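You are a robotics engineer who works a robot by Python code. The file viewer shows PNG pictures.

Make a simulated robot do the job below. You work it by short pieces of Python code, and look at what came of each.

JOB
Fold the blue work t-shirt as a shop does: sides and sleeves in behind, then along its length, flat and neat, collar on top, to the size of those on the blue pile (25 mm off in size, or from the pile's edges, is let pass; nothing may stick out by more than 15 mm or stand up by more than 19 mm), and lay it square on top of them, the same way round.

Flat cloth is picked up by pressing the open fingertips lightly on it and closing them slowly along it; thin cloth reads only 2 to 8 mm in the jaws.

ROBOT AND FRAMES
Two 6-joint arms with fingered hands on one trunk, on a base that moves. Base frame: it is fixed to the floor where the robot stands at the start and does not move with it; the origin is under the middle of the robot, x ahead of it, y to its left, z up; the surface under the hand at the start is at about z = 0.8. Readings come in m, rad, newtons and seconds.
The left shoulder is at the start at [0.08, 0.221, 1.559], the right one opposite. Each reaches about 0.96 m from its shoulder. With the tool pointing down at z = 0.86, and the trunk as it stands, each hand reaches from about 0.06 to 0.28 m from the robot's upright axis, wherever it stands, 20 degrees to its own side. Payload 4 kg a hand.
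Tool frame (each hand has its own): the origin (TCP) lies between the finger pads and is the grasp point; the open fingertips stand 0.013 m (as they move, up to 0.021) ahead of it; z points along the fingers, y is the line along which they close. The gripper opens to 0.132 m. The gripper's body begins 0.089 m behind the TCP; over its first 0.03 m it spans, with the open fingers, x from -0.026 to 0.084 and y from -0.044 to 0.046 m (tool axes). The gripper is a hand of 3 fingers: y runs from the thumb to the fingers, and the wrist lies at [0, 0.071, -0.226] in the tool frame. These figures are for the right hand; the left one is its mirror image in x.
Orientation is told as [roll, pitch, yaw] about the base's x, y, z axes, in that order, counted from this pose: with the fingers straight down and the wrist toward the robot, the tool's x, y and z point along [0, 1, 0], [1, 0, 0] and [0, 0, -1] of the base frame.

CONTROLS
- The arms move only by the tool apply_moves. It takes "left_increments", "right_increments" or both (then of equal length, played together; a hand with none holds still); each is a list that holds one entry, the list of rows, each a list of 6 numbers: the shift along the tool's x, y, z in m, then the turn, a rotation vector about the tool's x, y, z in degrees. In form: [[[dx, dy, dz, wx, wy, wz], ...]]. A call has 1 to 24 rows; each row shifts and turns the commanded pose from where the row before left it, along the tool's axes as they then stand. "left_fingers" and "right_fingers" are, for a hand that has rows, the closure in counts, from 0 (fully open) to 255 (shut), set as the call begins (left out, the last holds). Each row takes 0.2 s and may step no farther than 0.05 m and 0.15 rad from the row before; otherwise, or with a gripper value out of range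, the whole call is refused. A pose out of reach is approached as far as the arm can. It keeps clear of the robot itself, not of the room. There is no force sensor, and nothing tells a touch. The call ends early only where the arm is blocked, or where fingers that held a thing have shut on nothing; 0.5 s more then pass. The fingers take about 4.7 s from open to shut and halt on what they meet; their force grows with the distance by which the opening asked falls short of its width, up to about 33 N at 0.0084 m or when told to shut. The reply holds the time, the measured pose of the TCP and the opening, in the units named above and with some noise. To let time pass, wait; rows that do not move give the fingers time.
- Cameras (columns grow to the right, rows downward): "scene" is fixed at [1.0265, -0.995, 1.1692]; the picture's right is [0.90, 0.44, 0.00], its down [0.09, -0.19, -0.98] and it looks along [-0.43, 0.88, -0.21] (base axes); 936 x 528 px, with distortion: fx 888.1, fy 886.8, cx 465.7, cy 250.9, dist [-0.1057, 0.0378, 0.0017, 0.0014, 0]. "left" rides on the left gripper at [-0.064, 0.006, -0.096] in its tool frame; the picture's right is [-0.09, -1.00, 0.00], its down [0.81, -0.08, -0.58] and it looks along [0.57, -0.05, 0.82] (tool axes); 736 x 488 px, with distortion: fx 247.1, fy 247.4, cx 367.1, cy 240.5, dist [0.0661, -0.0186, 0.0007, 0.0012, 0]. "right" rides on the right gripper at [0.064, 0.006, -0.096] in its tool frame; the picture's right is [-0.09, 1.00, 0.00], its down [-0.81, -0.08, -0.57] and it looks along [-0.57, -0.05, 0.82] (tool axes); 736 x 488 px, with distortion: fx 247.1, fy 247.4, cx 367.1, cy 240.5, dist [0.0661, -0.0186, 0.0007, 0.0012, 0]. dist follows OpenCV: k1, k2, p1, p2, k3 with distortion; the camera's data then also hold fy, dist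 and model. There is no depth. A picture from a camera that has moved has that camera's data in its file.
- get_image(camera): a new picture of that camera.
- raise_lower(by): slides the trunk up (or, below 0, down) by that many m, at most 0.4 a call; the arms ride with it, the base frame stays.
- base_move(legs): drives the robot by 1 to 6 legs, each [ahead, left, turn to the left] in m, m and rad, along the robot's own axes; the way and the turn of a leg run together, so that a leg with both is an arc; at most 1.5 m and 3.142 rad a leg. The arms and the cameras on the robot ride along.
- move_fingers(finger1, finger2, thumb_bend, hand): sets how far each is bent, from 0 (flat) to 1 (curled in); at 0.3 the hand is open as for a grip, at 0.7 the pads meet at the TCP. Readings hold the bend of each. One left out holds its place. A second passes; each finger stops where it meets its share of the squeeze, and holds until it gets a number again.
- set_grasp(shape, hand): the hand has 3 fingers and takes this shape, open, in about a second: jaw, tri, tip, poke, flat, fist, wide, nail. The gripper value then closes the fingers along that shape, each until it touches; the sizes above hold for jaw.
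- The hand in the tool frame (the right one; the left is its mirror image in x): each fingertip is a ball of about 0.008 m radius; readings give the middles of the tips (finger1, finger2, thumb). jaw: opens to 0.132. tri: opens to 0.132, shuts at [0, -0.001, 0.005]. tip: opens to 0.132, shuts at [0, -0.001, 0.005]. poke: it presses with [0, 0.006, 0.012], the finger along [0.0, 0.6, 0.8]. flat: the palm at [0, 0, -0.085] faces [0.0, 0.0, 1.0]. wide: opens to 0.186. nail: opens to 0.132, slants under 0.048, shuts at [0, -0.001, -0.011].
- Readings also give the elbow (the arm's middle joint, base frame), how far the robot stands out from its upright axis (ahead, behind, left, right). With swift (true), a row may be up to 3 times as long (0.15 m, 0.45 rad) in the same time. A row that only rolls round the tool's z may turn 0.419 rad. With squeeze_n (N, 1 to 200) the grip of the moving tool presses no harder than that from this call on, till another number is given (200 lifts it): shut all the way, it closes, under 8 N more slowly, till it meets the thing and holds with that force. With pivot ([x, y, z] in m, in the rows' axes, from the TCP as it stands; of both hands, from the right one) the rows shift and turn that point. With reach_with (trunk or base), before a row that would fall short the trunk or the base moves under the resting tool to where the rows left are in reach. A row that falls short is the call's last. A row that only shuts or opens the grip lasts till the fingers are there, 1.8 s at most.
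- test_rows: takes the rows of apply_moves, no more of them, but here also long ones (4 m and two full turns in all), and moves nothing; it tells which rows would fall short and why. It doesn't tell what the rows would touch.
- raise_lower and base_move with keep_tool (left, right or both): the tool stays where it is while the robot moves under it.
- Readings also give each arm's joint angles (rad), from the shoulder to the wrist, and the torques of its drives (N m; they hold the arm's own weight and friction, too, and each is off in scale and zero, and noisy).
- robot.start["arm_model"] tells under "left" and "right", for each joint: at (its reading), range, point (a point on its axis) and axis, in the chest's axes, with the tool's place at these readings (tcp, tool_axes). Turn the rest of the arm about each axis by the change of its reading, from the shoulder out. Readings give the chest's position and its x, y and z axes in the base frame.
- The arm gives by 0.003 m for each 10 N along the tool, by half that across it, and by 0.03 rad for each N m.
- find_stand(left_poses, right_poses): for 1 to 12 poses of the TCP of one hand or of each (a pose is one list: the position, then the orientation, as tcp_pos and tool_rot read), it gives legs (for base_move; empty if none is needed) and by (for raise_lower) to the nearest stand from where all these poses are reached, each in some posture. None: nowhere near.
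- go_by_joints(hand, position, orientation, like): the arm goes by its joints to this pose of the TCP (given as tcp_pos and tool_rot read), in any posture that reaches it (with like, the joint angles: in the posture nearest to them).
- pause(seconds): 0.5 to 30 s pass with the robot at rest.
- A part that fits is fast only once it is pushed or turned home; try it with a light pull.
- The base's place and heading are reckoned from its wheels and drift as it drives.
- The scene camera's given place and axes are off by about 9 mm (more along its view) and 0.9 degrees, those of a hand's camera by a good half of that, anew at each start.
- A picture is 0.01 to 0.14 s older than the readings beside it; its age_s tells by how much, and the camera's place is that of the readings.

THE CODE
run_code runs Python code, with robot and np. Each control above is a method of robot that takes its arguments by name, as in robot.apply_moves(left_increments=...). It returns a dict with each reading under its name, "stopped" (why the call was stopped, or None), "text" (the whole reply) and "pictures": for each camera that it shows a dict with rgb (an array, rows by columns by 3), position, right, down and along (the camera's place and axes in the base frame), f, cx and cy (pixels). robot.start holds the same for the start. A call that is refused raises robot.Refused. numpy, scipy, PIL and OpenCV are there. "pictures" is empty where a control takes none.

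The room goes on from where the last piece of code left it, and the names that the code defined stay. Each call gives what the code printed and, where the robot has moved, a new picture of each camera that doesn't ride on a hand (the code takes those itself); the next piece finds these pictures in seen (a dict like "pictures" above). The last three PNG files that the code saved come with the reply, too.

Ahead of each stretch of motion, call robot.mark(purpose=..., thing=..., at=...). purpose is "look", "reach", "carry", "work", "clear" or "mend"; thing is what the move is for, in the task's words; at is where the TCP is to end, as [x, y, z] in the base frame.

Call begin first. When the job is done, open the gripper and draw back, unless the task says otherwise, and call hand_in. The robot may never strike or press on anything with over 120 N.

Request:
begin()

```text
The code runs in /workdir/runs/start0.
time_s: 0.0
left_tcp_pos: [0.6305, 0.0547, 0.9979]
left_tool_rot: [0.0, 0.0, 0.0]
left_grip_width: 0.1319
left_shape: jaw
left_bend: [0.3, 0.3, 0.3]
left_fingertips: [[-0.0122, 0.0736, 0.005], [0.012, 0.0744, 0.0057], [-0.0001, -0.0754, 0.0042]]
left_joint angles: [-0.262, 0.937, 0.0, 0.323, 0.178, -1.932, 0.267]
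left_joint torques: [0.44, 17.63, -1.23, 4.81, 0.33, -0.8, 0.06]
left_elbow: [0.393, 0.137, 1.367]
right_tcp_pos: [0.6004, -0.2213, 0.9428]
right_tool_rot: [0.0, 0.002, 0.0]
right_grip_width: 0.1319
right_shape: jaw
right_bend: [0.3, 0.3, 0.3]
right_fingertips: [[0.0116, 0.0733, 0.005], [-0.0115, 0.0736, 0.0058], [0.0012, -0.0746, 0.0045]]
right_joint angles: [0.0, 0.675, 0.0, 0.654, 0.0, -2.025, 0.0]
right_joint torques: [-0.85, 30.05, -1.32, 9.26, -0.08, -0.79, -0.13]
right_elbow: [0.344, -0.221, 1.29]
trunk travel left (down, up): [-0.811, 0.029]
robot x, y, heading: [-0.0018, 0.0011, -0.0]
stands out: [0.76, 0.29, 0.31, 0.29]
chest position: [0.0059, -0.0008, 1.5585]
chest axes: [[1.0, 0.0, -0.0038], [0.0, 1.0, 0.0005], [0.0038, -0.0005, 1.0]]
at 0 s; pictures: scene
```

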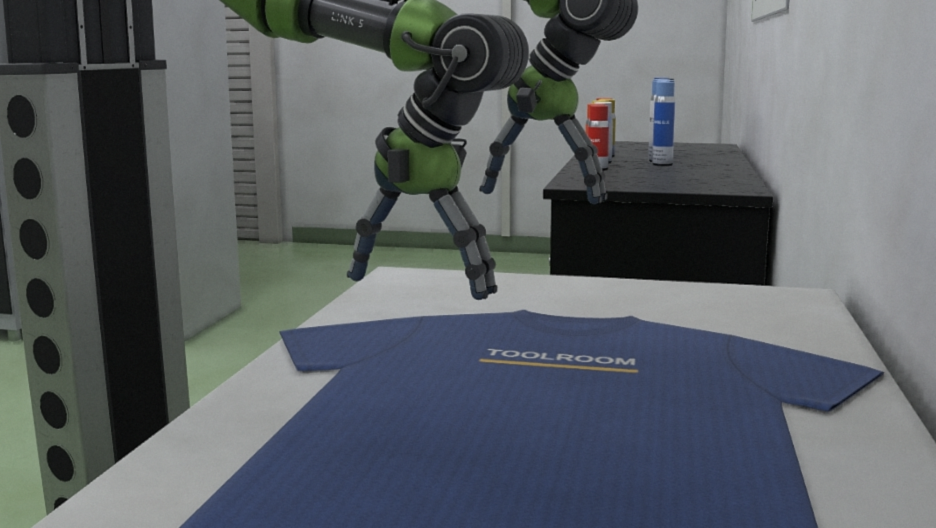

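```python
from PIL import Image
import json
print(robot.start.keys())
print(robot.start['arm_model'])
for c in ['left','right','scene']:
    r=robot.get_image(camera=c)
    p=r['pictures'][c]
    print({k:v for k,v in p.items() if k!='rgb'})
    im=Image.fromarray(p['rgb'])
    if c!='scene': im=im.resize((im.width*2,im.height*2),Image.LANCZOS)
    im.save(f'{c}0.png')
    globals()['P0'+c]=p
```

```text
dict_keys(['stopped', 'text', 'time_s', 'left_tcp_pos', 'left_tool_rot', 'left_grip_width', 'left_shape', 'left_bend', 'left_fingertips', 'left_joint angles', 'left_joint torques', 'left_elbow', 'right_tcp_pos', 'right_tool_rot', 'right_grip_width', 'right_shape', 'right_bend', 'right_fingertips', 'right_joint angles', 'right_joint torques', 'right_elbow', 'trunk travel left (down, up)', 'robot x, y, heading', 'stands out', 'chest position', 'chest axes', 'pictures', 'arm_model'])
{'left': {'at': [-0.26232, 0.93672, 0.0, 0.32254, 0.1789, -1.93138, 0.26738], 'range': [[-1.8675, 1.8675], [-1.15192, 2.16421], [0.0, 0.0], [0.03491, 2.56563], [-2.86234, 2.86234], [-2.00713, 2.00713], [-3.00197, 3.00197]], 'point': [[0.0738, 0.2217, 0.1039], [0.0741, 0.2216, 0.0003], [0.1619, 0.1981, -0.066], [0.3883, 0.1373, -0.19], [0.478, 0.1133, -0.2593], [0.6921, 0.0559, -0.3298], [0.6475, 0.0558, -0.3838]], 'axis': [[-0.0038, 0.0005, 1.0], [-0.2593, -0.9658, -0.0005], [0.0, 0.0, 0.0], [-0.2593, -0.9658, -0.0005], [-0.9205, 0.247, 0.3029], [-0.2032, -0.9644, 0.169], [0.6371, 0.0009, 0.7708]], 'slides': [False, False, False, False, False, False, False], 'tcp': [0.623, 0.0557, -0.5559], 'tool_axes': [[-0.0005, 1.0, -0.0007], [1.0, 0.0005, 0.0074], [0.0074, -0.0007, -1.0]]}, 'right': {'at': [-0.00017, 0.67492, 0.0, 0.6545, -0.00017, -2.02493, 0.0], 'range': [[-1.8675, 1.8675], [-1.15192, 2.16421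], [0.0, 0.0], [0.03491, 2.56563], [-2.86234, 2.86234], [-2.00713, 2.00713], [-3.00197, 3.00197]], 'point': [[0.0738, -0.22, 0.1041], [0.0741, -0.22, 0.0005], [0.1448, -0.2201, -0.087], [0.3391, -0.2202, -0.2676], [0.4365, -0.2202, -0.3302], [0.6625, -0.2202, -0.385], [0.6179, -0.2202, -0.4389]], 'axis': [[0.0038, -0.0005, -1.0], [0.0001, -1.0, 0.0005], [0.0, 0.0, 0.0], [0.0001, -1.0, 0.0005], [0.9719, 0.0, -0.2355], [0.0001, -1.0, 0.0007], [-0.6379, -0.0006, -0.7701]], 'slides': [False, False, False, False, False, False, False], 'tcp': [0.5933, -0.2203, -0.611], 'tool_axes': [[-0.0002, 1.0, -0.0006], [1.0, 0.0002, 0.0064], [0.0064, -0.0006, -1.0]]}}
{'position': array([ 0.6365, -0.0099,  1.0954]), 'right': array([-0.9956, -0.0935, -0.0019]), 'down': array([-0.0775,  0.8138,  0.5759]), 'along': array([-0.0523,  0.5735, -0.8176]), 'f': 247.1, 'cx': 367.1, 'cy': 240.5, 'fy': 247.4, 'dist': array([ 0.0661, -0.0186,  0.0007,  0.0012,  0.    ]), 'model': 'radial', 'age_s': 0.044}
{'position': array([ 0.605 , -0.1567,  1.0388]), 'right': array([ 9.957e-01, -9.220e-02,  5.000e-04]), 'down': array([-0.0757, -0.8151,  0.5743]), 'along': array([-0.0525, -0.5719, -0.8186]), 'f': 247.1, 'cx': 367.1, 'cy': 240.5, 'fy': 247.4, 'dist': array([ 0.0661, -0.0186,  0.0007,  0.0012,  0.    ]), 'model': 'radial', 'age_s': 0.04}
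{'position': array([ 1.0265, -0.995 ,  1.1692]), 'right': array([0.8974, 0.4411, 0.    ]), 'down': array([ 0.0919, -0.1869, -0.9781]), 'along': array([-0.4315,  0.8778, -0.2082]), 'f': 888.1, 'cx': 465.7, 'cy': 250.9, 'fy': 886.8, 'dist': array([-0.1057,  0.0378,  0.0017,  0.0014,  0.    ]), 'model': 'radial', 'age_s': 0.024}
at 0 s; pictures: left0.png, right0.png, scene0.png
```

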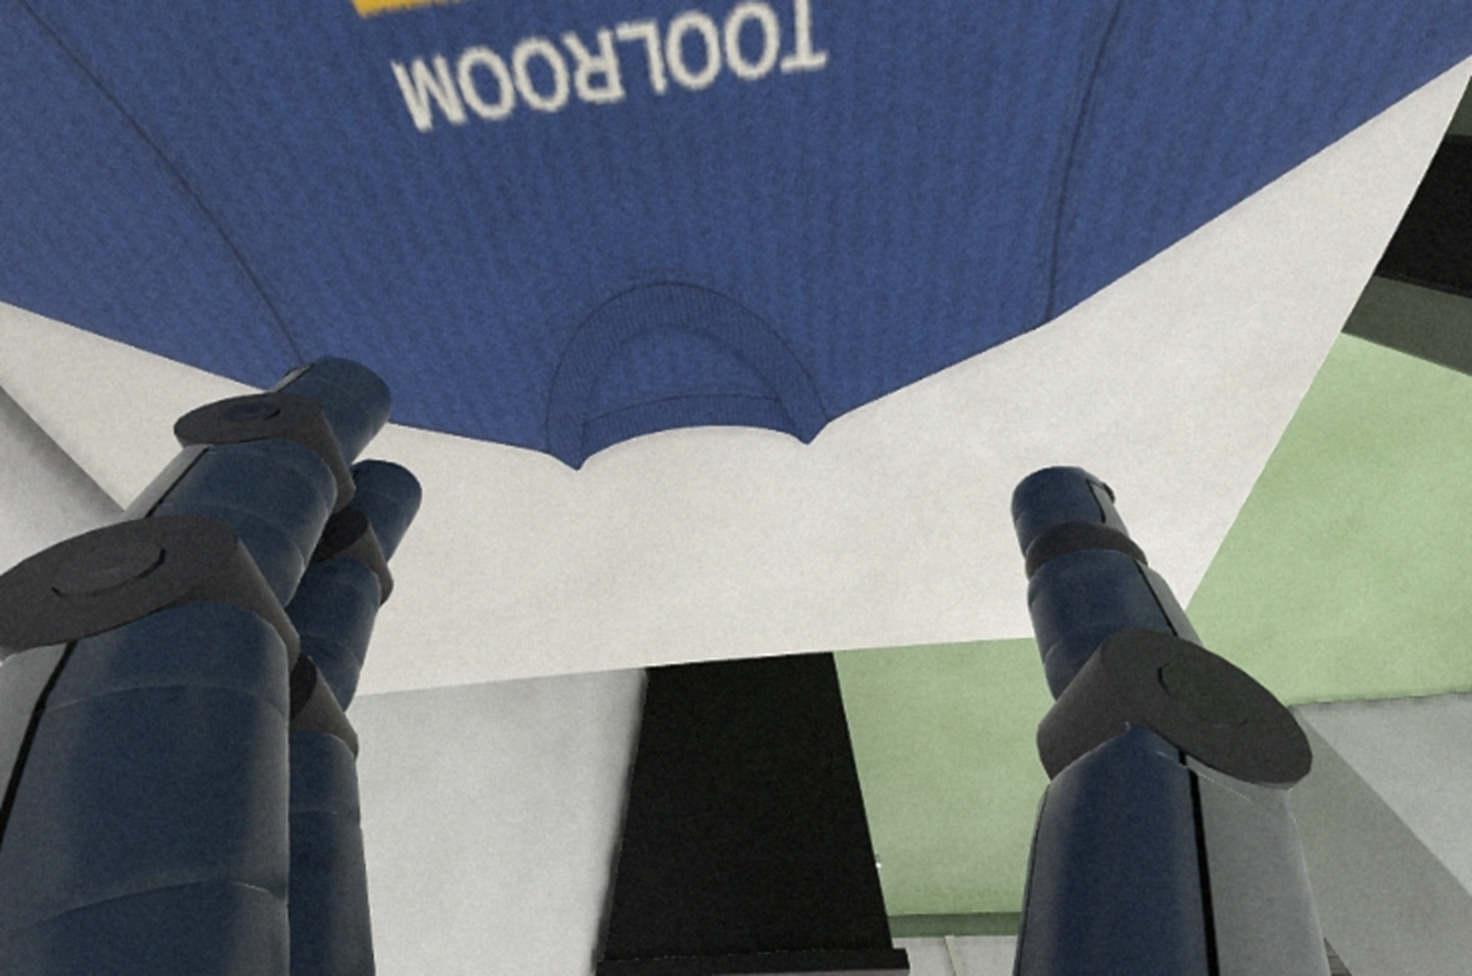

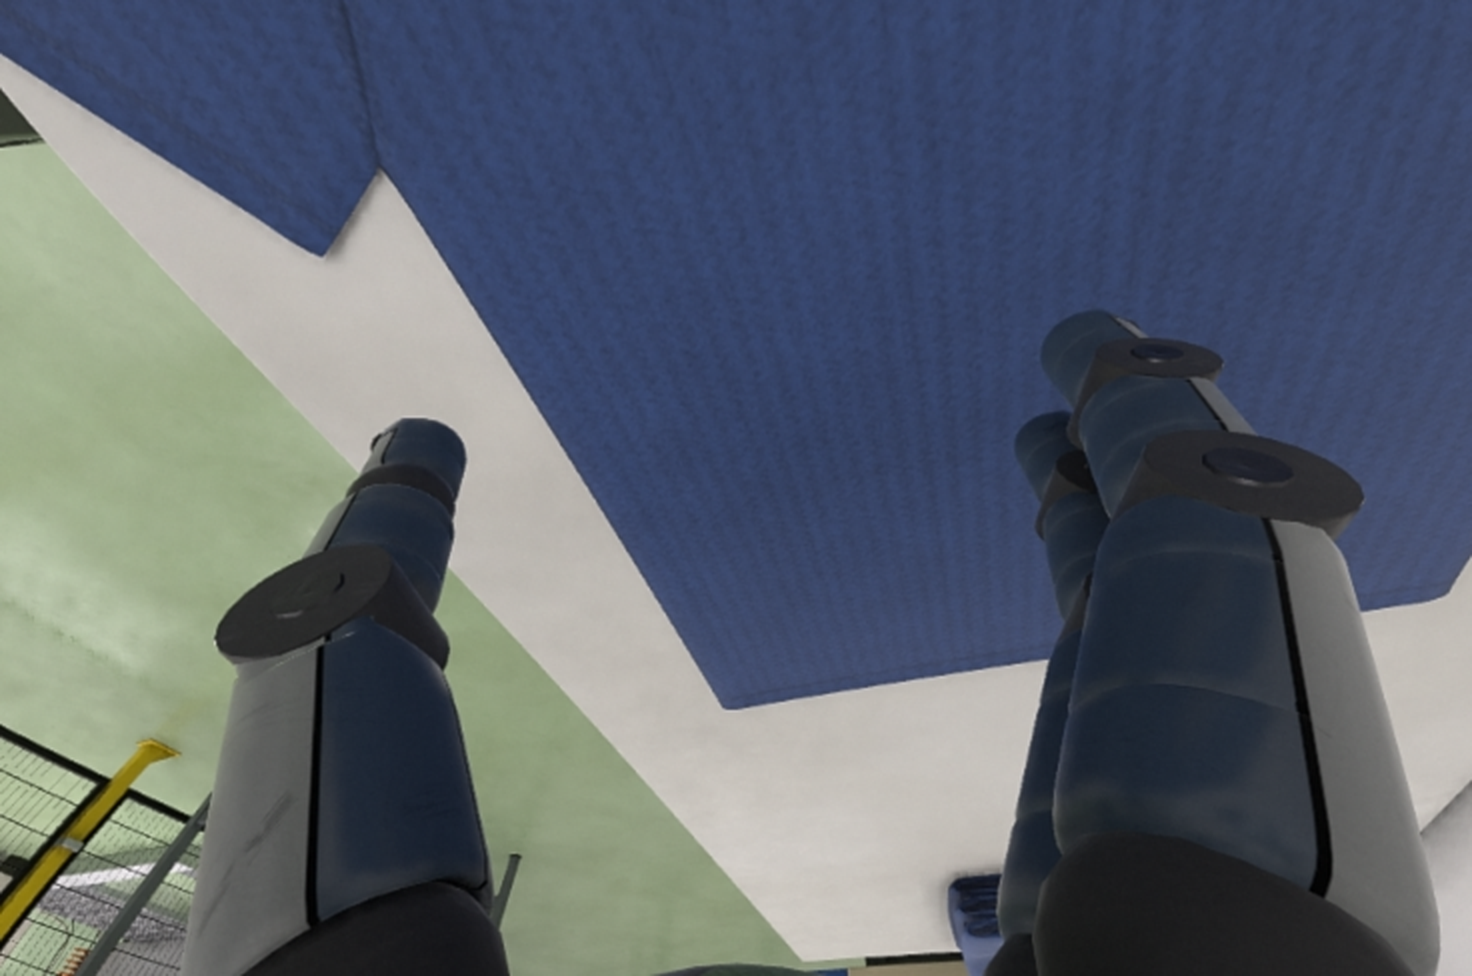

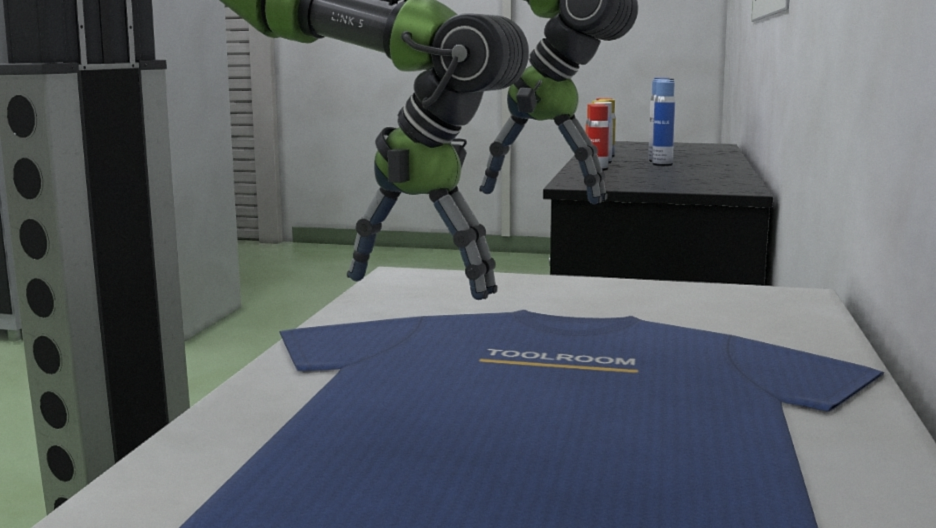

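```python
import cv2
from scipy.spatial.transform import Rotation as Rot
def KD(p):
    return np.array([[p['f'],0,p['cx']],[0,p.get('fy',p['f']),p['cy']],[0,0,1.]]), np.array(p['dist'],float)
def Rc(p):
    R=np.array([p['right'],p['down'],p['along']],float).T
    U,_,Vt=np.linalg.svd(R); return U@Vt
def ray(p,uv):
    K,D=KD(p)
    n=cv2.undistortPointsIter(np.array(uv,float).reshape(-1,1,2),K,D,None,None,(3,100,1e-9)).reshape(-1,2)
    d=np.c_[n,np.ones(len(n))]@Rc(p).T
    return d/np.linalg.norm(d,axis=1,keepdims=True)
def onz(p,uv,z):
    d=ray(p,uv); o=np.array(p['position']); t=(z-o[2])/d[:,2]
    return o+d*t[:,None]
def proj(p,X):
    K,D=KD(p); X=np.array(X,float).reshape(-1,3)
    c=(X-np.array(p['position']))@Rc(p)
    uv,_=cv2.projectPoints(c,np.zeros(3),np.zeros(3),K,D)
    uv=uv.reshape(-1,2)
    bad=(c[:,2]<=0.01)|(np.hypot(c[:,0],c[:,1])/np.maximum(c[:,2],1e-6)>2.0)
    uv[bad]=-1e4
    return uv
def tri(obs):
    A=np.zeros((3,3));b=np.zeros(3)
    for p,uv in obs:
        d=ray(p,[uv])[0];M=np.eye(3)-np.outer(d,d);A+=M;b+=M@np.array(p['position'])
    X=np.linalg.solve(A,b)
    return X,[float(np.linalg.norm(np.cross(X-p['position'],ray(p,[uv])[0]))) for p,uv in obs]
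def ortho(p,z,xr=(0.1,1.2),yr=(-1.5,0.6),s=0.002):
    # picture: up=+x, left=+y
    xs=np.arange(xr[1],xr[0],-s); ys=np.arange(yr[1],yr[0],-s)
    Y,X=np.meshgrid(ys,xs)
    uv=proj(p,np.c_[X.ravel(),Y.ravel(),np.full(X.size,z)]).astype(np.float32)
    return cv2.remap(np.ascontiguousarray(p['rgb']),uv[:,0].reshape(X.shape),uv[:,1].reshape(X.shape),cv2.INTER_LINEAR)
def grid(im,xr,yr,s,step=0.1):
    im=im.copy()
    for x in np.arange(np.ceil(xr[0]/step)*step,xr[1]+1e-9,step):
        v=int(round((xr[1]-x)/s)); ov=im.copy(); cv2.line(ov,(0,v),(im.shape[1],v),(255,255,0),1); im=cv2.addWeighted(ov,0.35,im,0.65,0); cv2.putText(im,f'{x:.2f}',(2,v-2),0,0.4,(255,0,0),1)
    for y in np.arange(np.ceil(yr[0]/step)*step,yr[1]+1e-9,step):
        u=int(round((yr[1]-y)/s)); ov=im.copy(); cv2.line(ov,(u,0),(u,im.shape[0]),(255,255,0),1); im=cv2.addWeighted(ov,0.35,im,0.65,0); cv2.putText(im,f'{y:.2f}',(u+2,12),0,0.4,(255,0,0),1)
    return im
print(tri([(P0left,(578/2,469/2)),(P0scene,(634,316))]))
print(tri([(P0left,(808/2,443/2)),(P0scene,(524,310))]))
print(tri([(P0right,(324/2,257/2)),(P0scene,(298,371))]))
print(tri([(P0right,(381/2,167/2)),(P0scene,(340,369))]))
xr=(0.1,1.3);yr=(-1.5,0.7);s=0.0016
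for n,p in [('l',P0left),('r',P0right),('s',P0scene)]:
    Image.fromarray(grid(ortho(p,0.8,xr,yr,s),xr,yr,s)).save(f'o{n}.png')
```

```text
(array([0.71700981, 0.17567225, 0.82608807]), [0.004879677298600779, 0.004879677298600952])
(array([0.56762782, 0.14506379, 0.82160033]), [0.007628525843818779, 0.007628525843818846])
(array([ 0.4182886 , -0.19088794,  0.80786106]), [0.008841305401467678, 0.008841305401467678])
(array([ 0.45939391, -0.1619827 ,  0.8089183 ]), [0.008934244827793881, 0.008934244827793845])
at 0 s; pictures: ol.png, or.png, os.png
```

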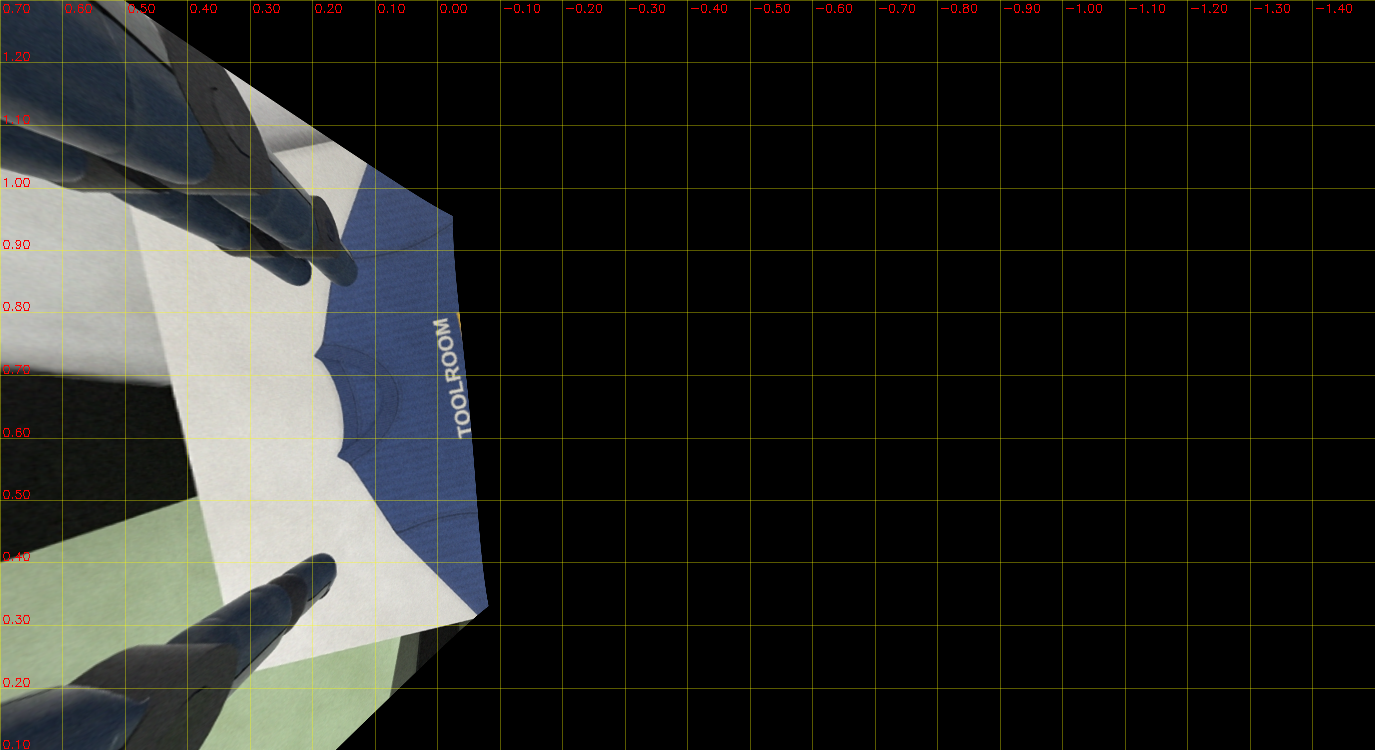

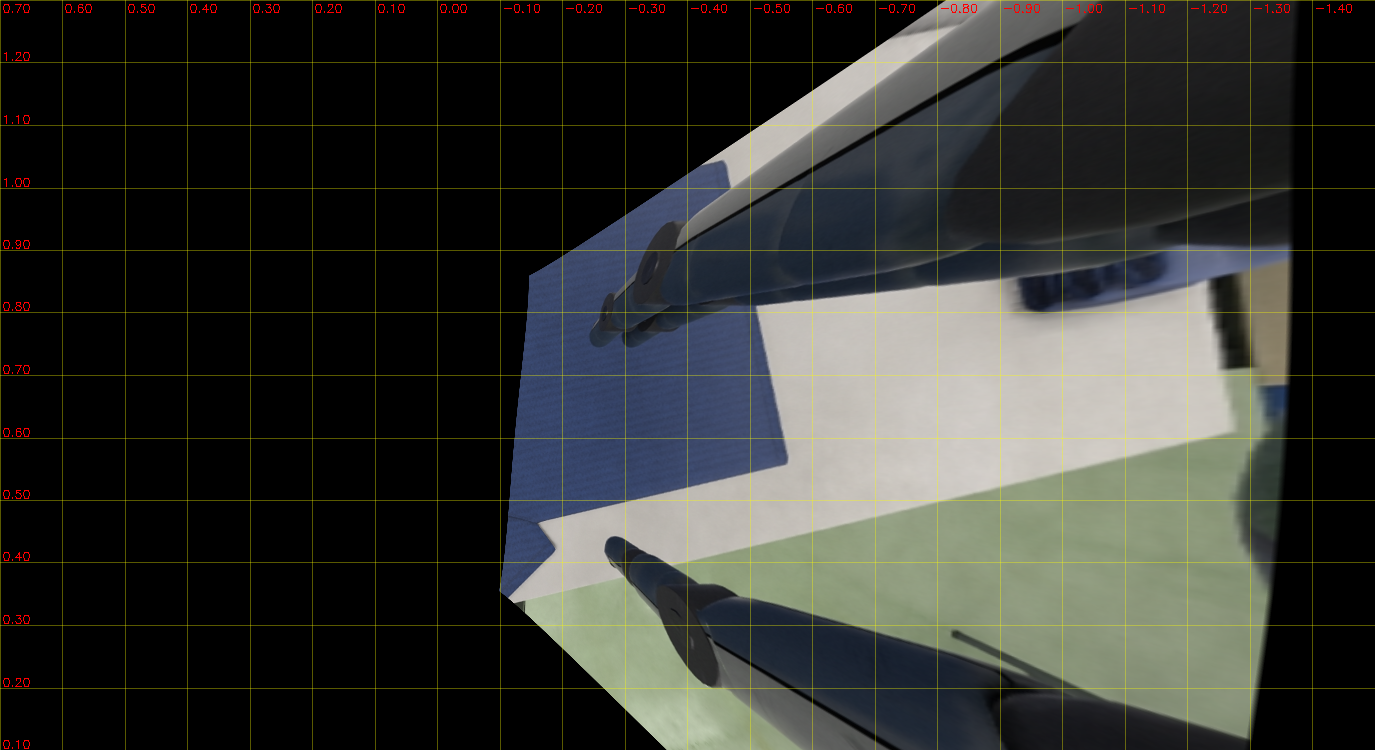

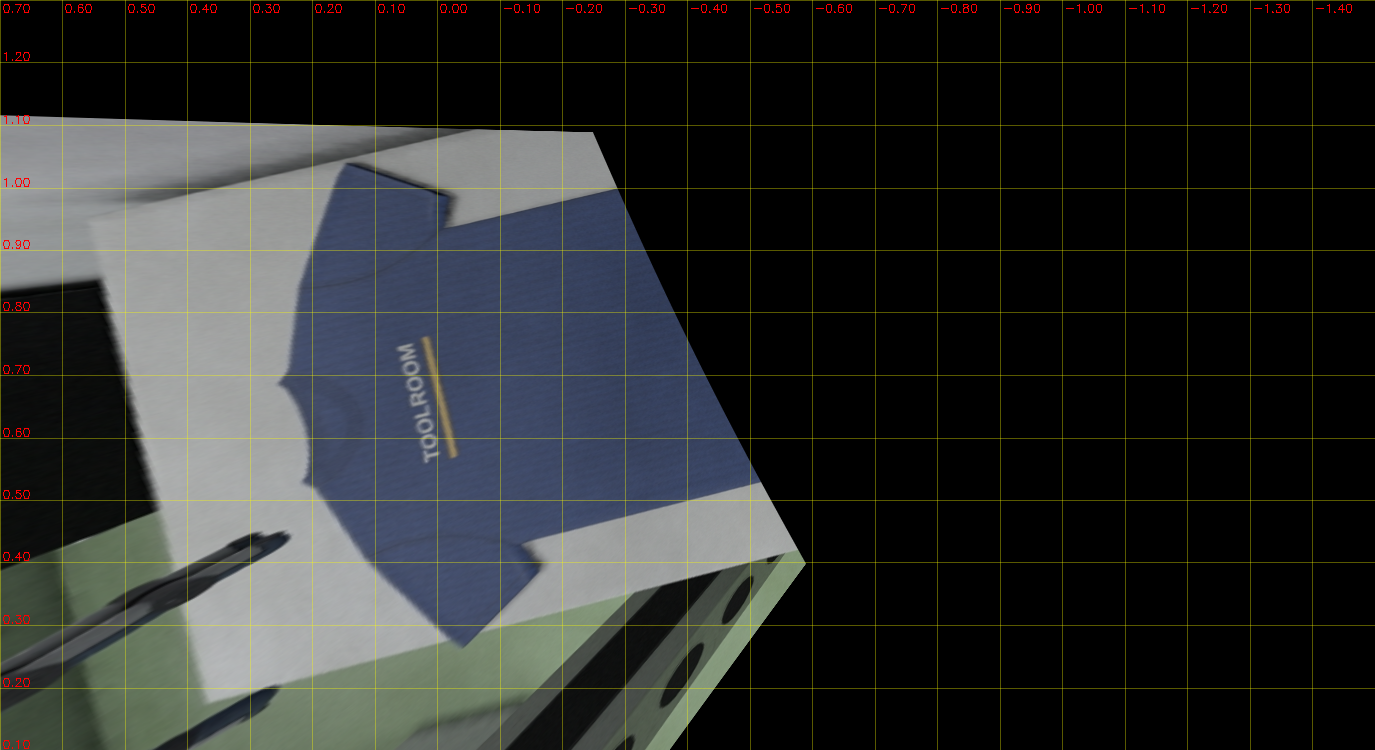

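```python
import time, os
print(os.cpu_count())
AM=robot.start['arm_model']
R0=np.array([[0,1,0],[1,0,0],[0,0,-1.]]).T
def rpy2R(rpy): return Rot.from_euler('xyz',rpy).as_matrix()@R0
def R2rpy(R): return Rot.from_matrix(R@R0.T).as_euler('xyz')
def rotm(a,t):
    K=np.array([[0,-a[2],a[1]],[a[2],0,-a[0]],[-a[1],a[0],0]])
    return np.eye(3)+np.sin(t)*K+(1-np.cos(t))*K@K
JI=[0,1,3,4,5,6]
MOD={}
for h in ['left','right']:
    m=AM[h]
    ax=np.array(m['axis'])[JI]; ax/=np.linalg.norm(ax,axis=1,keepdims=True)
    T=np.array(m['tool_axes']).T; U,_,Vt=np.linalg.svd(T)
    MOD[h]=dict(at=np.array(m['at'])[JI],ax=ax,pt=np.array(m['point'])[JI],rg=np.array(m['range'])[JI],tcp=np.array(m['tcp']),R=U@Vt)
def fk(h,q):
    m=MOD[h];R=np.eye(3);t=np.zeros(3);P=[];A=[]
    for i in range(6):
        a=m['ax'][i];p=m['pt'][i]
        P.append(R@p+t);A.append(R@a)
        Ri=rotm(a,q[i]-m['at'][i]); t=t+R@(p-Ri@p); R=R@Ri
    return R@m['tcp']+t,R@m['R'],np.array(P),np.array(A)
def ik(h,p,R,q0,it=60):
    q=np.array(q0,float).copy();rg=MOD[h]['rg']
    for k in range(it):
        pp,RR,P,A=fk(h,q)
        e=np.r_[p-pp,0.3*Rot.from_matrix(R@RR.T).as_rotvec()]
        if np.linalg.norm(e)<2e-4: break
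        J=np.vstack([np.cross(A,pp-P).T,0.3*A.T])
        dq=J.T@np.linalg.solve(J@J.T+2e-4*np.eye(6),e)
        s=np.abs(dq).max()
        if s>0.4:dq*=0.4/s
        q=np.clip(q+dq,rg[:,0],rg[:,1])
    return q,np.linalg.norm(e)
for h in ['left','right']:
    q=np.array(robot.start[h+'_joint angles'])[JI]
    p,R,P,A=fk(h,q)
    C=np.array(robot.start['chest axes']).T
    print(C@p+robot.start['chest position'],R2rpy(C@R),P.round(3))
# reach map for right hand, chest coordinates; tool down at table
def reach(h,p,R):
    best=None
    for q0 in ([0,0.5,1.0,0,-1.2,0],[0,0.5,1.0,0,-1.2,2],[0,0.5,1.0,0,-1.2,-2]):
        q,e=ik(h,p,R,q0,40)
        if e<1e-3: return q
    return None
for zc in [1.56,1.4,1.25,1.1]:
    for yaw in [0,45,90,135,170,-45,-90,-135]:
        s=''
        for x in np.arange(0.3,1.1,0.05):
            q=reach('right',np.array([x,-0.25,0.82-zc]),rpy2R([0,0,np.radians(yaw)]))
            s+='#' if q is not None else '.'
        print(zc,yaw,s,'x .30 to 1.05')
```

```text
2
[0.62706956 0.05547612 1.00056006] [ 0.00031817 -0.00393893  0.00014561] [[ 0.074  0.222  0.104]
 [ 0.074  0.222  0.   ]
 [ 0.388  0.137 -0.19 ]
 [ 0.478  0.113 -0.259]
 [ 0.692  0.056 -0.329]
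 [ 0.648  0.056 -0.383]]
[ 0.59673928 -0.22084223  0.94505516] [ 6.52225600e-05 -2.10997974e-03 -1.14264900e-05] [[ 0.074 -0.22   0.104]
 [ 0.074 -0.22   0.001]
 [ 0.339 -0.22  -0.268]
 [ 0.436 -0.22  -0.33 ]
 [ 0.662 -0.22  -0.385]
 [ 0.618 -0.22  -0.439]]
1.56 0 #####........... x .30 to 1.05
1.56 45 #####........... x .30 to 1.05
1.56 90 ######.......... x .30 to 1.05
1.56 135 #######......... x .30 to 1.05
1.56 170 .######......... x .30 to 1.05
1.56 -45 #####........... x .30 to 1.05
1.56 -90 ######.......... x .30 to 1.05
1.56 -135 #######......... x .30 to 1.05
1.4 0 ................ x .30 to 1.05
1.4 45 ......##........ x .30 to 1.05
1.4 90 #########....... x .30 to 1.05
1.4 135 ##########...... x .30 to 1.05
1.4 170 ....######...... x .30 to 1.05
1.4 -45 ................ x .30 to 1.05
1.4 -90 ########........ x .30 to 1.05
1.4 -135 #########....... x .30 to 1.05
1.25 0 ................ x .30 to 1.05
1.25 45 ................ x .30 to 1.05
1.25 90 ......####...... x .30 to 1.05
1.25 135 .##########..... x .30 to 1.05
1.25 170 ........###..... x .30 to 1.05
1.25 -45 ................ x .30 to 1.05
1.25 -90 .......###...... x .30 to 1.05
1.25 -135 ###########..... x .30 to 1.05
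1.1 0 ................ x .30 to 1.05
1.1 45 ................ x .30 to 1.05
1.1 90 .........#...... x .30 to 1.05
1.1 135 .....######..... x .30 to 1.05
1.1 170 ...........#.... x .30 to 1.05
1.1 -45 ................ x .30 to 1.05
1.1 -90 .........#...... x .30 to 1.05
1.1 -135 .....######..... x .30 to 1.05
at 0 s; pictures: none, as the robot has not moved
```

```python
from scipy.spatial.transform import Slerp
ST=dict(robot.start)
CMD={}
def upd(r):
    for k,v in r.items():
        if k not in('pictures','text'): ST[k]=v
    return r
def sync(h=None):
    for a in ([h] if h else ['left','right']):
        CMD[a]=(np.array(ST[a+'_tcp_pos'],float),rpy2R(ST[a+'_tool_rot']))
sync()
def rows_of(h,poses,start=None):
    p,R=start or CMD[h];rows=[]
    for p2,R2 in poses:
        rows.append([float(x) for x in np.r_[R.T@(p2-p),np.degrees(Rot.from_matrix(R.T@R2).as_rotvec())]])
        p,R=p2,R2
    return rows
def slerp(Ra,Rb,t): return Ra@Rot.from_rotvec(t*Rot.from_matrix(Ra.T@Rb).as_rotvec()).as_matrix()
def ease(n,a=0.25):
    t=(np.arange(n)+0.5)/n
    v=np.minimum(1,np.minimum(t,1-t)/a+0.15) if a>0 else np.ones(n)
    return np.cumsum(v)/v.sum()
def line(a,b,n,e=0.25):
    return [(a[0]+(b[0]-a[0])*t,slerp(a[1],b[1],t)) for t in ease(n,e)]
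def show(r,keys=('tcp_pos','tool_rot','grip_width','joint angles')):
    print('t',r.get('time_s'),'stopped',r.get('stopped'),'base',r.get('robot x, y, heading'),'chest',r.get('chest position'))
    for h in ['left','right']:
        print(' ',h,[r.get(h+'_'+k) for k in keys])
def go(L=None,R=None,lf=None,rf=None,quiet=False,**kw):
    if L is not None: kw['left_increments']=[rows_of('left',L)]
    if R is not None: kw['right_increments']=[rows_of('right',R)]
    if lf is not None: kw['left_fingers']=int(lf)
    if rf is not None: kw['right_fingers']=int(rf)
    r=upd(robot.apply_moves(**kw))
    if L is not None: CMD['left']=L[-1]
    if R is not None: CMD['right']=R[-1]
    if r['stopped']: print('STOPPED',r['stopped']); print(r['text'])
    if not quiet: show(r)
    return r
def test(L=None,R=None):
    kw={}
    if L is not None: kw['left_increments']=[rows_of('left',L)]
    if R is not None: kw['right_increments']=[rows_of('right',R)]
    r=robot.test_rows(**kw); print(r['text']); return r
PICS={}
def snap(c,name,save=True,k=2):
    r=robot.get_image(camera=c);p=dict(r['pictures'][c])
    if c!='scene': p['tcp']=np.array(ST[c+'_tcp_pos']);p['Rt']=rpy2R(ST[c+'_tool_rot'])
    p['cam']=c;p['base']=ST['robot x, y, heading']
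    PICS[name]=p
    if save:
        im=Image.fromarray(p['rgb']); im.resize((int(im.width*k),int(im.height*k)),Image.LANCZOS).save(name+'.png')
    return p
for c,p in [('left',P0left),('right',P0right),('scene',P0scene)]:
    p=dict(p);p['cam']=c;p['base']=ST['robot x, y, heading']
    if c!='scene': p['tcp']=np.array(ST[c+'_tcp_pos']);p['Rt']=rpy2R(ST[c+'_tool_rot'])
    PICS[c+'0']=p
def campose(h,p,R):
    s=1 if h=='right' else -1
    o=np.array([0.064*s,0.006,-0.096])
    P=PICS[h+'0'];Rtc=P['Rt'].T@Rc(P)
    M=R@Rtc
    d=dict(P);d.update(position=p+R@o,right=M[:,0],down=M[:,1],along=M[:,2]);return d
pile=[[0.8,-0.93,0.86],[1.1,-0.86,0.86],[0.86,-1.2,0.86],[1.16,-1.13,0.86]]
q0=np.array(ST['right_joint angles'])[JI]
for pos,rpy in [((0.70,-0.70,1.2),(0,0,30)),((0.72,-0.72,1.2),(-15,0,30)),((0.72,-0.72,1.2),(-20,0,40)),((0.75,-0.75,1.2),(-25,-10,35)),((0.75,-0.75,1.22),(-15,-15,30))]:
    R=rpy2R(np.radians(rpy));p=np.array(pos)
    q,e=ik('right',p-ST['chest position'],R,q0)
    c=campose('right',p,R)
    print(pos,rpy,q.round(2),round(e,4),c['position'].round(2),proj(c,pile).round().tolist())
```

```text
(0.7, -0.7, 1.2) (0, 0, 30) [ 0.58  1.39  0.03 -0.56 -1.71 -1.08] 0.099 [ 0.67 -0.64  1.3 ] [[364.0, 244.0], [497.0, 266.0], [344.0, 323.0], [449.0, 337.0]]
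(0.72, -0.72, 1.2) (-15, 0, 30) [ 0.55  1.37  0.03 -0.68 -1.55 -0.91] 0.0788 [ 0.68 -0.64  1.28] [[355.0, 182.0], [491.0, 203.0], [338.0, 260.0], [438.0, 270.0]]
(0.72, -0.72, 1.2) (-20, 0, 40) [ 0.55  1.36  0.03 -0.75 -1.37 -0.98] 0.0499 [ 0.66 -0.64  1.27] [[333.0, 162.0], [460.0, 200.0], [305.0, 239.0], [402.0, 257.0]]
(0.75, -0.75, 1.2) (-25, -10, 35) [ 0.59  1.36  0.03 -0.63 -1.28 -0.87] 0.0677 [ 0.69 -0.67  1.26] [[299.0, 133.0], [445.0, 151.0], [291.0, 227.0], [395.0, 227.0]]
(0.75, -0.75, 1.22) (-15, -15, 30) [ 0.63  1.41  0.04 -0.46 -1.42 -0.96] 0.0889 [ 0.69 -0.68  1.3 ] [[299.0, 171.0], [435.0, 173.0], [298.0, 262.0], [400.0, 252.0]]
at 0 s; pictures: none, as the robot has not moved
```

```python
for pos,rpy in [((0.64,-0.66,1.15),(-25,-15,20)),((0.66,-0.70,1.15),(-30,-15,30)),((0.62,-0.62,1.15),(-15,-10,20)),((0.70,-0.72,1.15),(-35,-25,20)),((0.68,-0.68,1.12),(-25,-20,20))]:
    R=rpy2R(np.radians(rpy));p=np.array(pos)
    q,e=ik('right',p-ST['chest position'],R,q0)
    c=campose('right',p,R)
    print(pos,rpy,q.round(2),round(e,4),c['position'].round(2),proj(c,pile).round().tolist())
tgt=(np.array([0.66,-0.70,1.15]),rpy2R(np.radians([-30,-15,30])))
test(R=line(CMD['right'],tgt,16));
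```

```text
(0.64, -0.66, 1.15) (-25, -15, 20) [ 0.57  0.81  0.97 -0.59 -1.76 -0.83] 0.0 [ 0.6  -0.57  1.21] [[364.0, 192.0], [491.0, 165.0], [361.0, 255.0], [451.0, 232.0]]
(0.66, -0.7, 1.15) (-30, -15, 30) [ 0.61  0.87  0.84 -0.61 -1.53 -0.91] 0.0 [ 0.6  -0.61  1.2 ] [[335.0, 169.0], [465.0, 157.0], [326.0, 239.0], [418.0, 223.0]]
(0.62, -0.62, 1.15) (-15, -10, 20) [ 0.55  0.82  0.98 -0.59 -1.93 -0.96] 0.0 [ 0.58 -0.54  1.23] [[382.0, 238.0], [503.0, 222.0], [375.0, 297.0], [465.0, 282.0]]
(0.7, -0.72, 1.15) (-35, -25, 20) [ 0.6   1.02  0.52 -0.55 -1.37 -0.54] 0.0001 [ 0.65 -0.62  1.19] [[309.0, 141.0], [455.0, 86.0], [327.0, 218.0], [420.0, 177.0]]
(0.68, -0.68, 1.12) (-25, -20, 20) [ 0.58  0.99  0.55 -0.51 -1.5  -0.68] 0.0 [ 0.63 -0.59  1.18] [[341.0, 200.0], [473.0, 161.0], [346.0, 264.0], [438.0, 233.0]]
right hand would fall short: row 1, 2, 3, 4, 5, 6, 7 (row 1: joint 5 at its end (1 is at the shoulder); short by 0.006 m and 0.0 rad; another posture of the arm reaches the last pose; with reach_with the robot looks for a place from which the rows are in reach)
right fingertips at the last pose, as now bent (base frame): [[0.718, -0.655, 1.161], [0.726, -0.675, 1.173], [0.597, -0.737, 1.129]]
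at 0 s; pictures: scene
```

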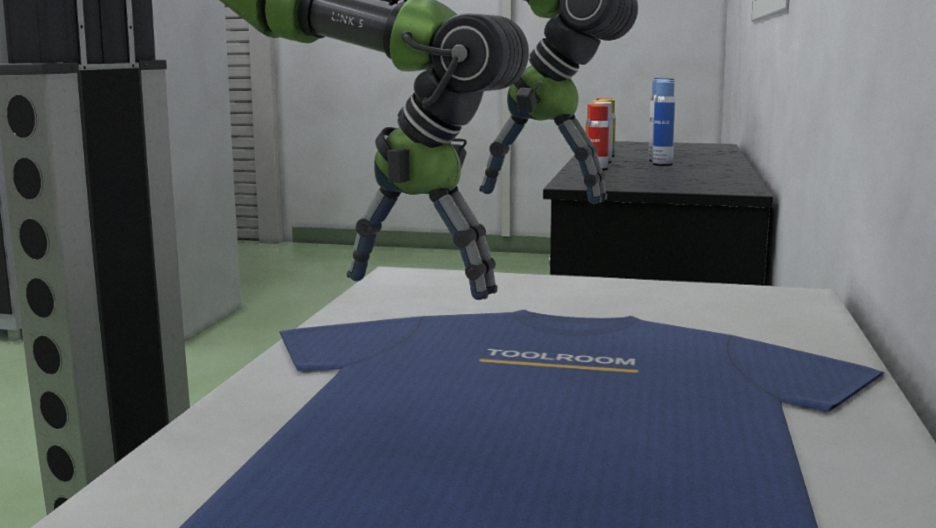

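```python
def chest():
    return np.array(ST['chest position']),np.array(ST['chest axes']).T
def qnow(h): return np.array(ST[h+'_joint angles'])[JI]
def ikb(h,pose,q0=None,ch=None):
    c,C=ch or chest()
    return ik(h,C.T@(pose[0]-c),C.T@pose[1],qnow(h) if q0 is None else q0)
def fkb(h,q,ch=None):
    c,C=ch or chest();p,R,_,_=fk(h,q);return C@p+c,C@R
def jpath(h,tgt,n,e=0.25,q1=None,start=None,q0=None):
    q0=qnow(h) if q0 is None else q0
    start=start or CMD[h]
    q1,err=ikb(h,tgt,q0 if q1 is None else q1)
    assert err<2e-3,(q1,err)
    a=fkb(h,q0);b=fkb(h,q1);out=[]
    for t in ease(n,e):
        p,R=fkb(h,q0+(q1-q0)*t)
        p=p+(start[0]-a[0])*(1-t)+(tgt[0]-b[0])*t
        R=slerp(start[1]@a[1].T,tgt[1]@b[1].T,t)@R
        out.append((p,R))
    return out
def steps(h,poses):
    r=np.array(rows_of(h,poses));return np.linalg.norm(r[:,:3],axis=1).max().round(4),np.radians(np.linalg.norm(r[:,3:],axis=1).max()).round(3)
tgt=(np.array([0.68,-0.69,1.15]),rpy2R(np.radians([-24,-20,22])))
pa=jpath('right',tgt,15)
print(steps('right',pa),ikb('right',tgt))
r=test(R=pa)
```

```text
(np.float64(0.0467), np.float64(0.059)) (array([ 0.60149733,  1.01255993,  0.59806132, -0.49637268, -1.54742158,
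       -0.77455084]), np.float64(4.605841843912124e-05))
every row is in reach
right fingertips at the last pose, as now bent (base frame): [[0.742, -0.654, 1.168], [0.747, -0.675, 1.177], [0.614, -0.717, 1.123]]
at 0 s; pictures: scene
```

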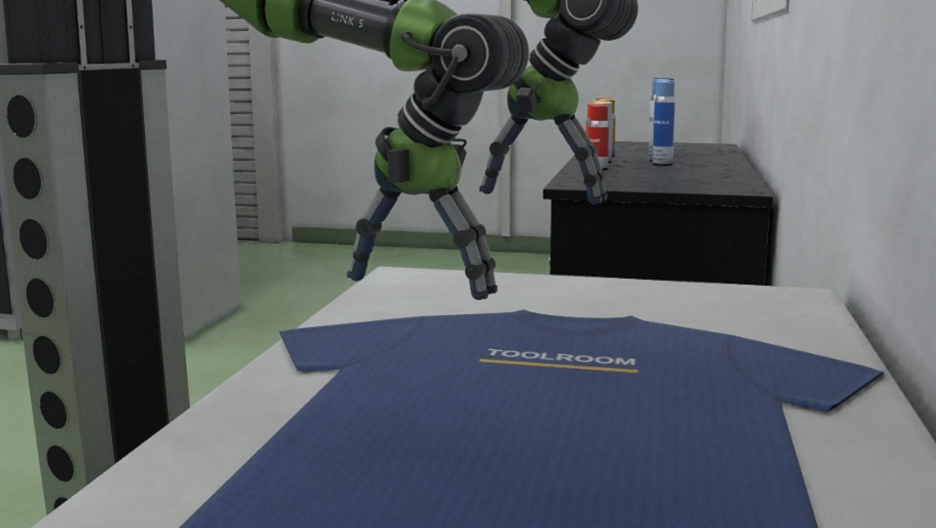

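```python
robot.mark(purpose='look',thing='blue pile',at=[0.68,-0.69,1.15])
go(R=pa[:7]); snap('right','r1')
go(R=pa[7:]); snap('right','r2')
```

```text
t 2.8 stopped None base [-0.0018, 0.0011, -0.0] chest [0.006, -0.0014, 1.5586]
  left [[0.6305, 0.0543, 0.9976], [0.002, 0.002, 0.0], 0.1319, [-0.262, 0.948, 0.0, 0.298, 0.178, -1.92, 0.265]]
  right [[0.6928, -0.4166, 1.0223], [-0.098, -0.288, 0.115], 0.1319, [0.276, 0.799, 0.0, 0.695, -0.232, -1.841, -0.367]]
t 5.1 stopped None base [-0.0018, 0.0011, -0.0] chest [0.006, -0.0025, 1.5586]
  left [[0.6306, 0.0543, 0.9975], [0.002, 0.002, 0.0], 0.1319, [-0.262, 0.948, 0.0, 0.298, 0.178, -1.92, 0.264]]
  right [[0.6774, -0.6904, 1.1515], [-0.417, -0.347, 0.382], 0.1319, [0.606, 0.969, 0.0, 0.702, -0.496, -1.595, -0.805]]
at 5 s; pictures: scene, r1.png, r2.png
```

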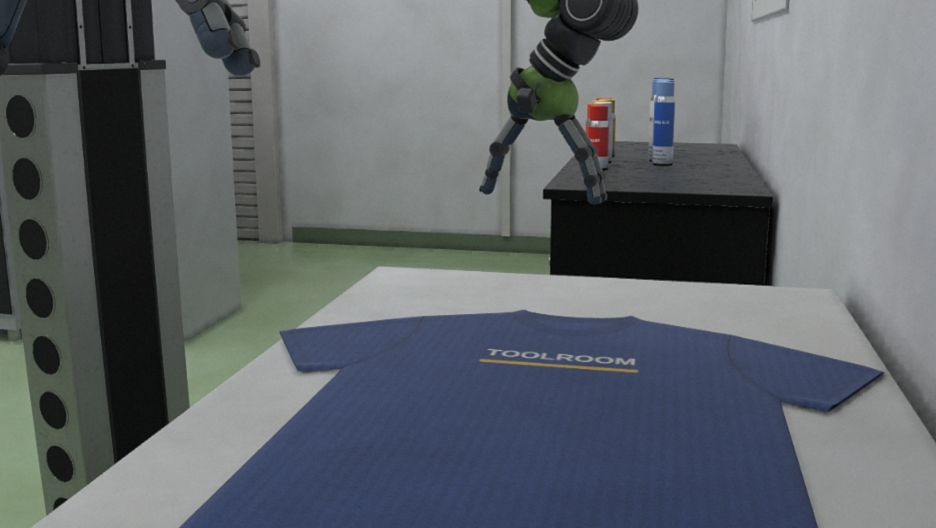

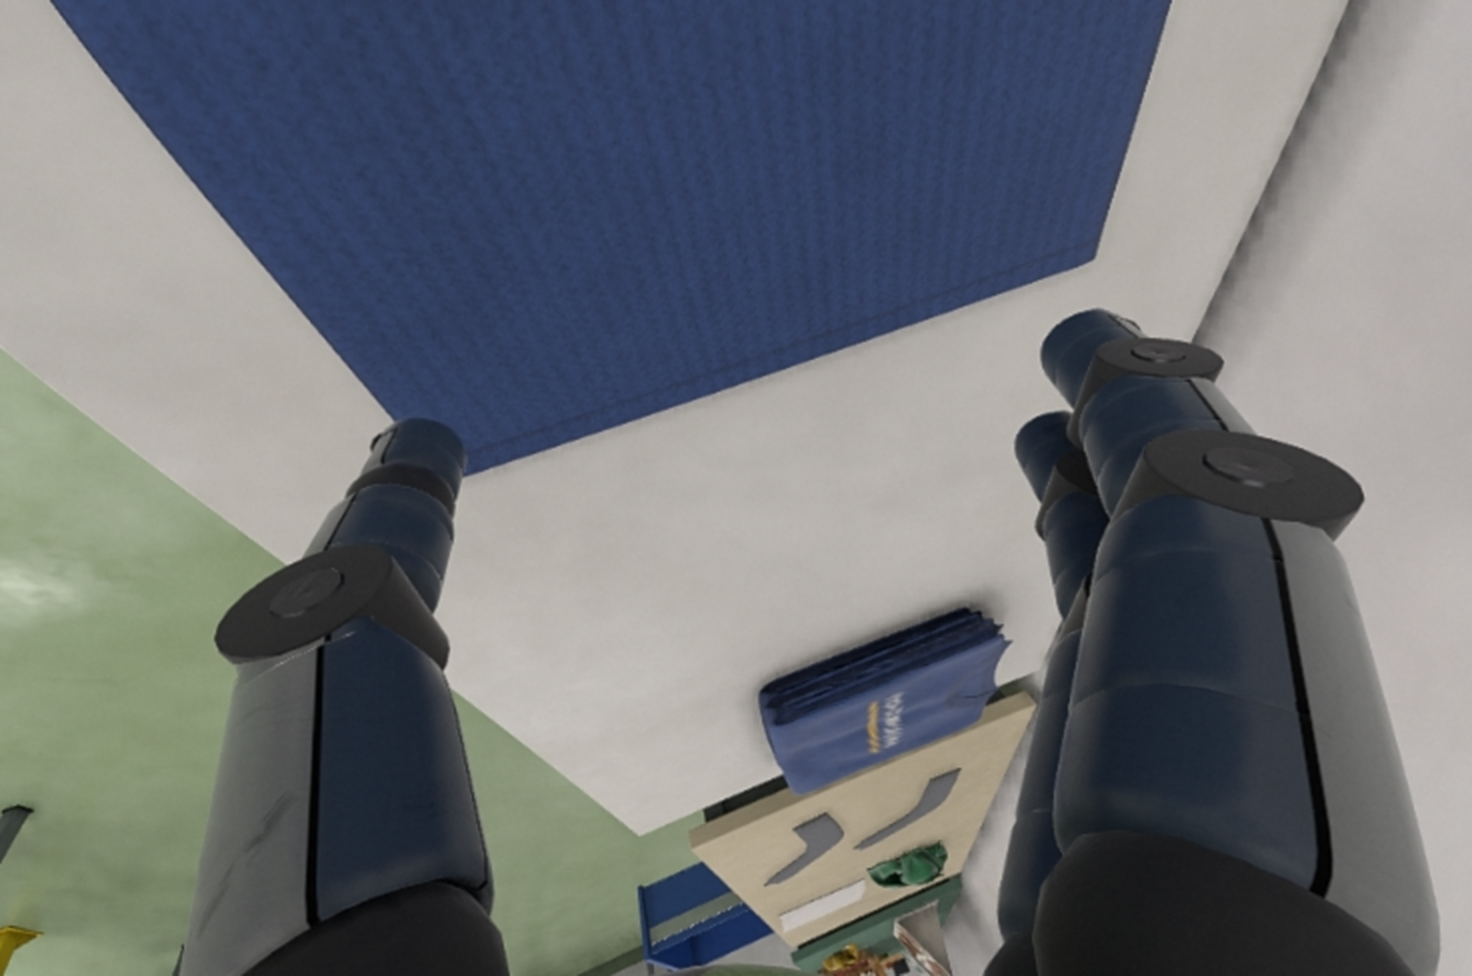

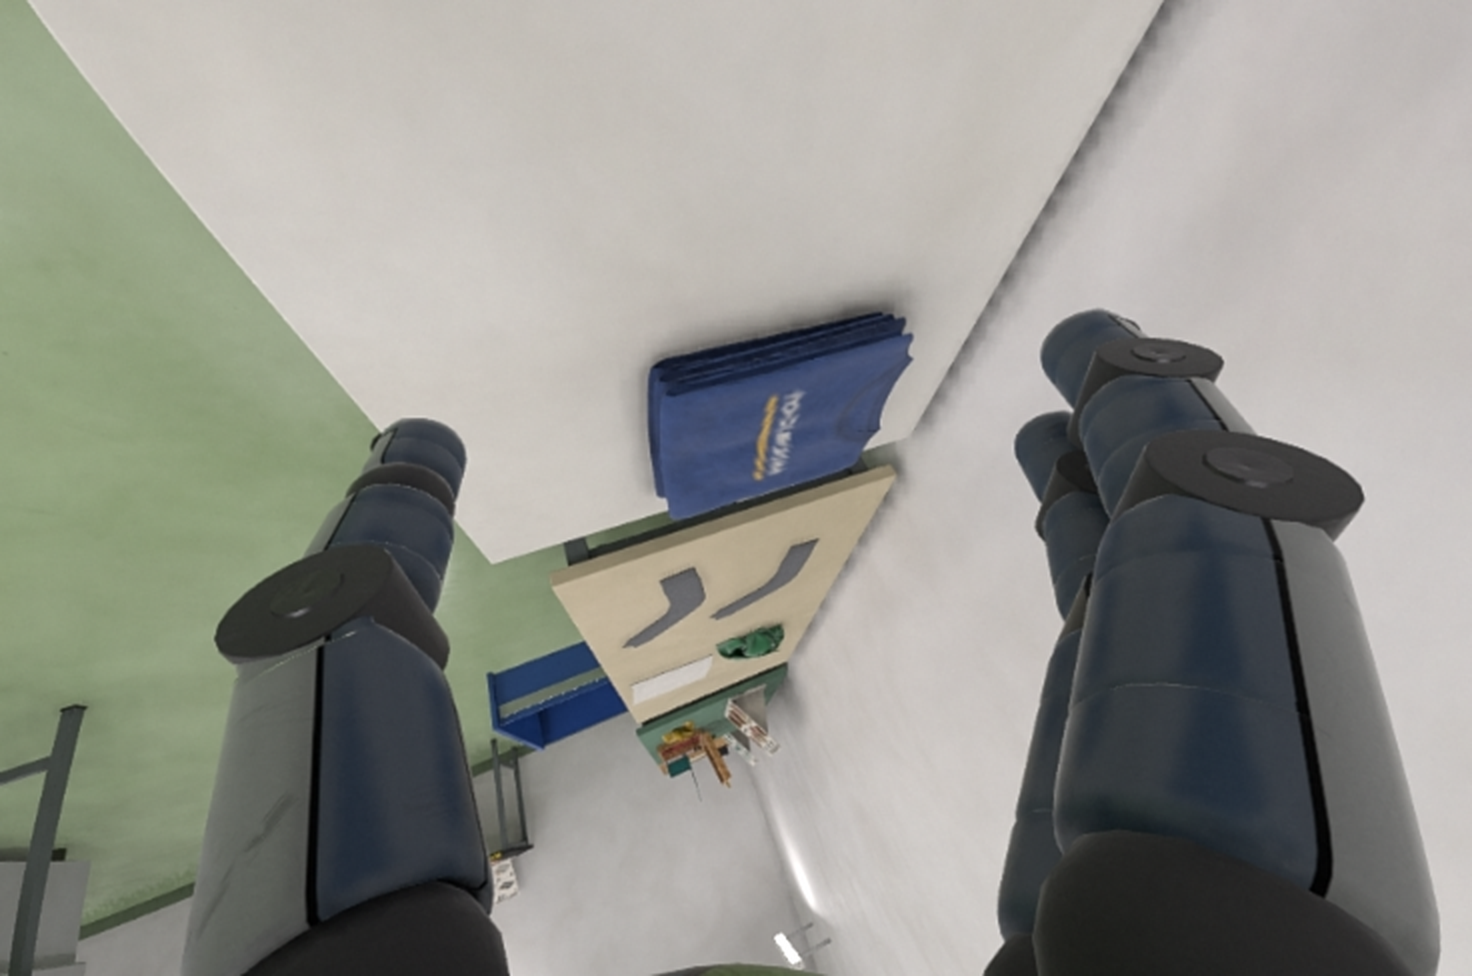

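```python
def crop(name,box,k=8,out=None,gain=1.0,ticks=10):
    p=PICS[name];x0,y0,x1,y1=box
    a=np.clip(p['rgb'][y0:y1,x0:x1].astype(float)*gain,0,255).astype(np.uint8)
    im=cv2.resize(a,None,fx=k,fy=k,interpolation=cv2.INTER_CUBIC)
    for x in range((x0//ticks+1)*ticks,x1,ticks):
        u=int((x-x0+0.5)*k);cv2.line(im,(u,0),(u,8),(255,0,0),1);cv2.putText(im,str(x),(u-12,20),0,0.4,(255,0,0),1)
    for y in range((y0//ticks+1)*ticks,y1,ticks):
        v=int((y-y0+0.5)*k);cv2.line(im,(0,v),(8,v),(255,0,0),1);cv2.putText(im,str(y),(10,v+4),0,0.4,(255,0,0),1)
    Image.fromarray(im).save(out or f'crop_{name}.png')
def avgsnap(c,name,n=6):
    ps=[robot.get_image(camera=c)['pictures'][c] for i in range(n)]
    p=snap(c,name,save=False)
    p['rgb']=np.mean([q['rgb'] for q in ps]+[p['rgb']],axis=0).round().astype(np.uint8)
    return p
avgsnap('right','r2',3)
crop('r2',(310,140,470,280),8,gain=1.4)
crop('r1',(365,290,525,410),8,gain=1.4)
```

```text
at 5 s; pictures: crop_r2.png, crop_r1.png
```

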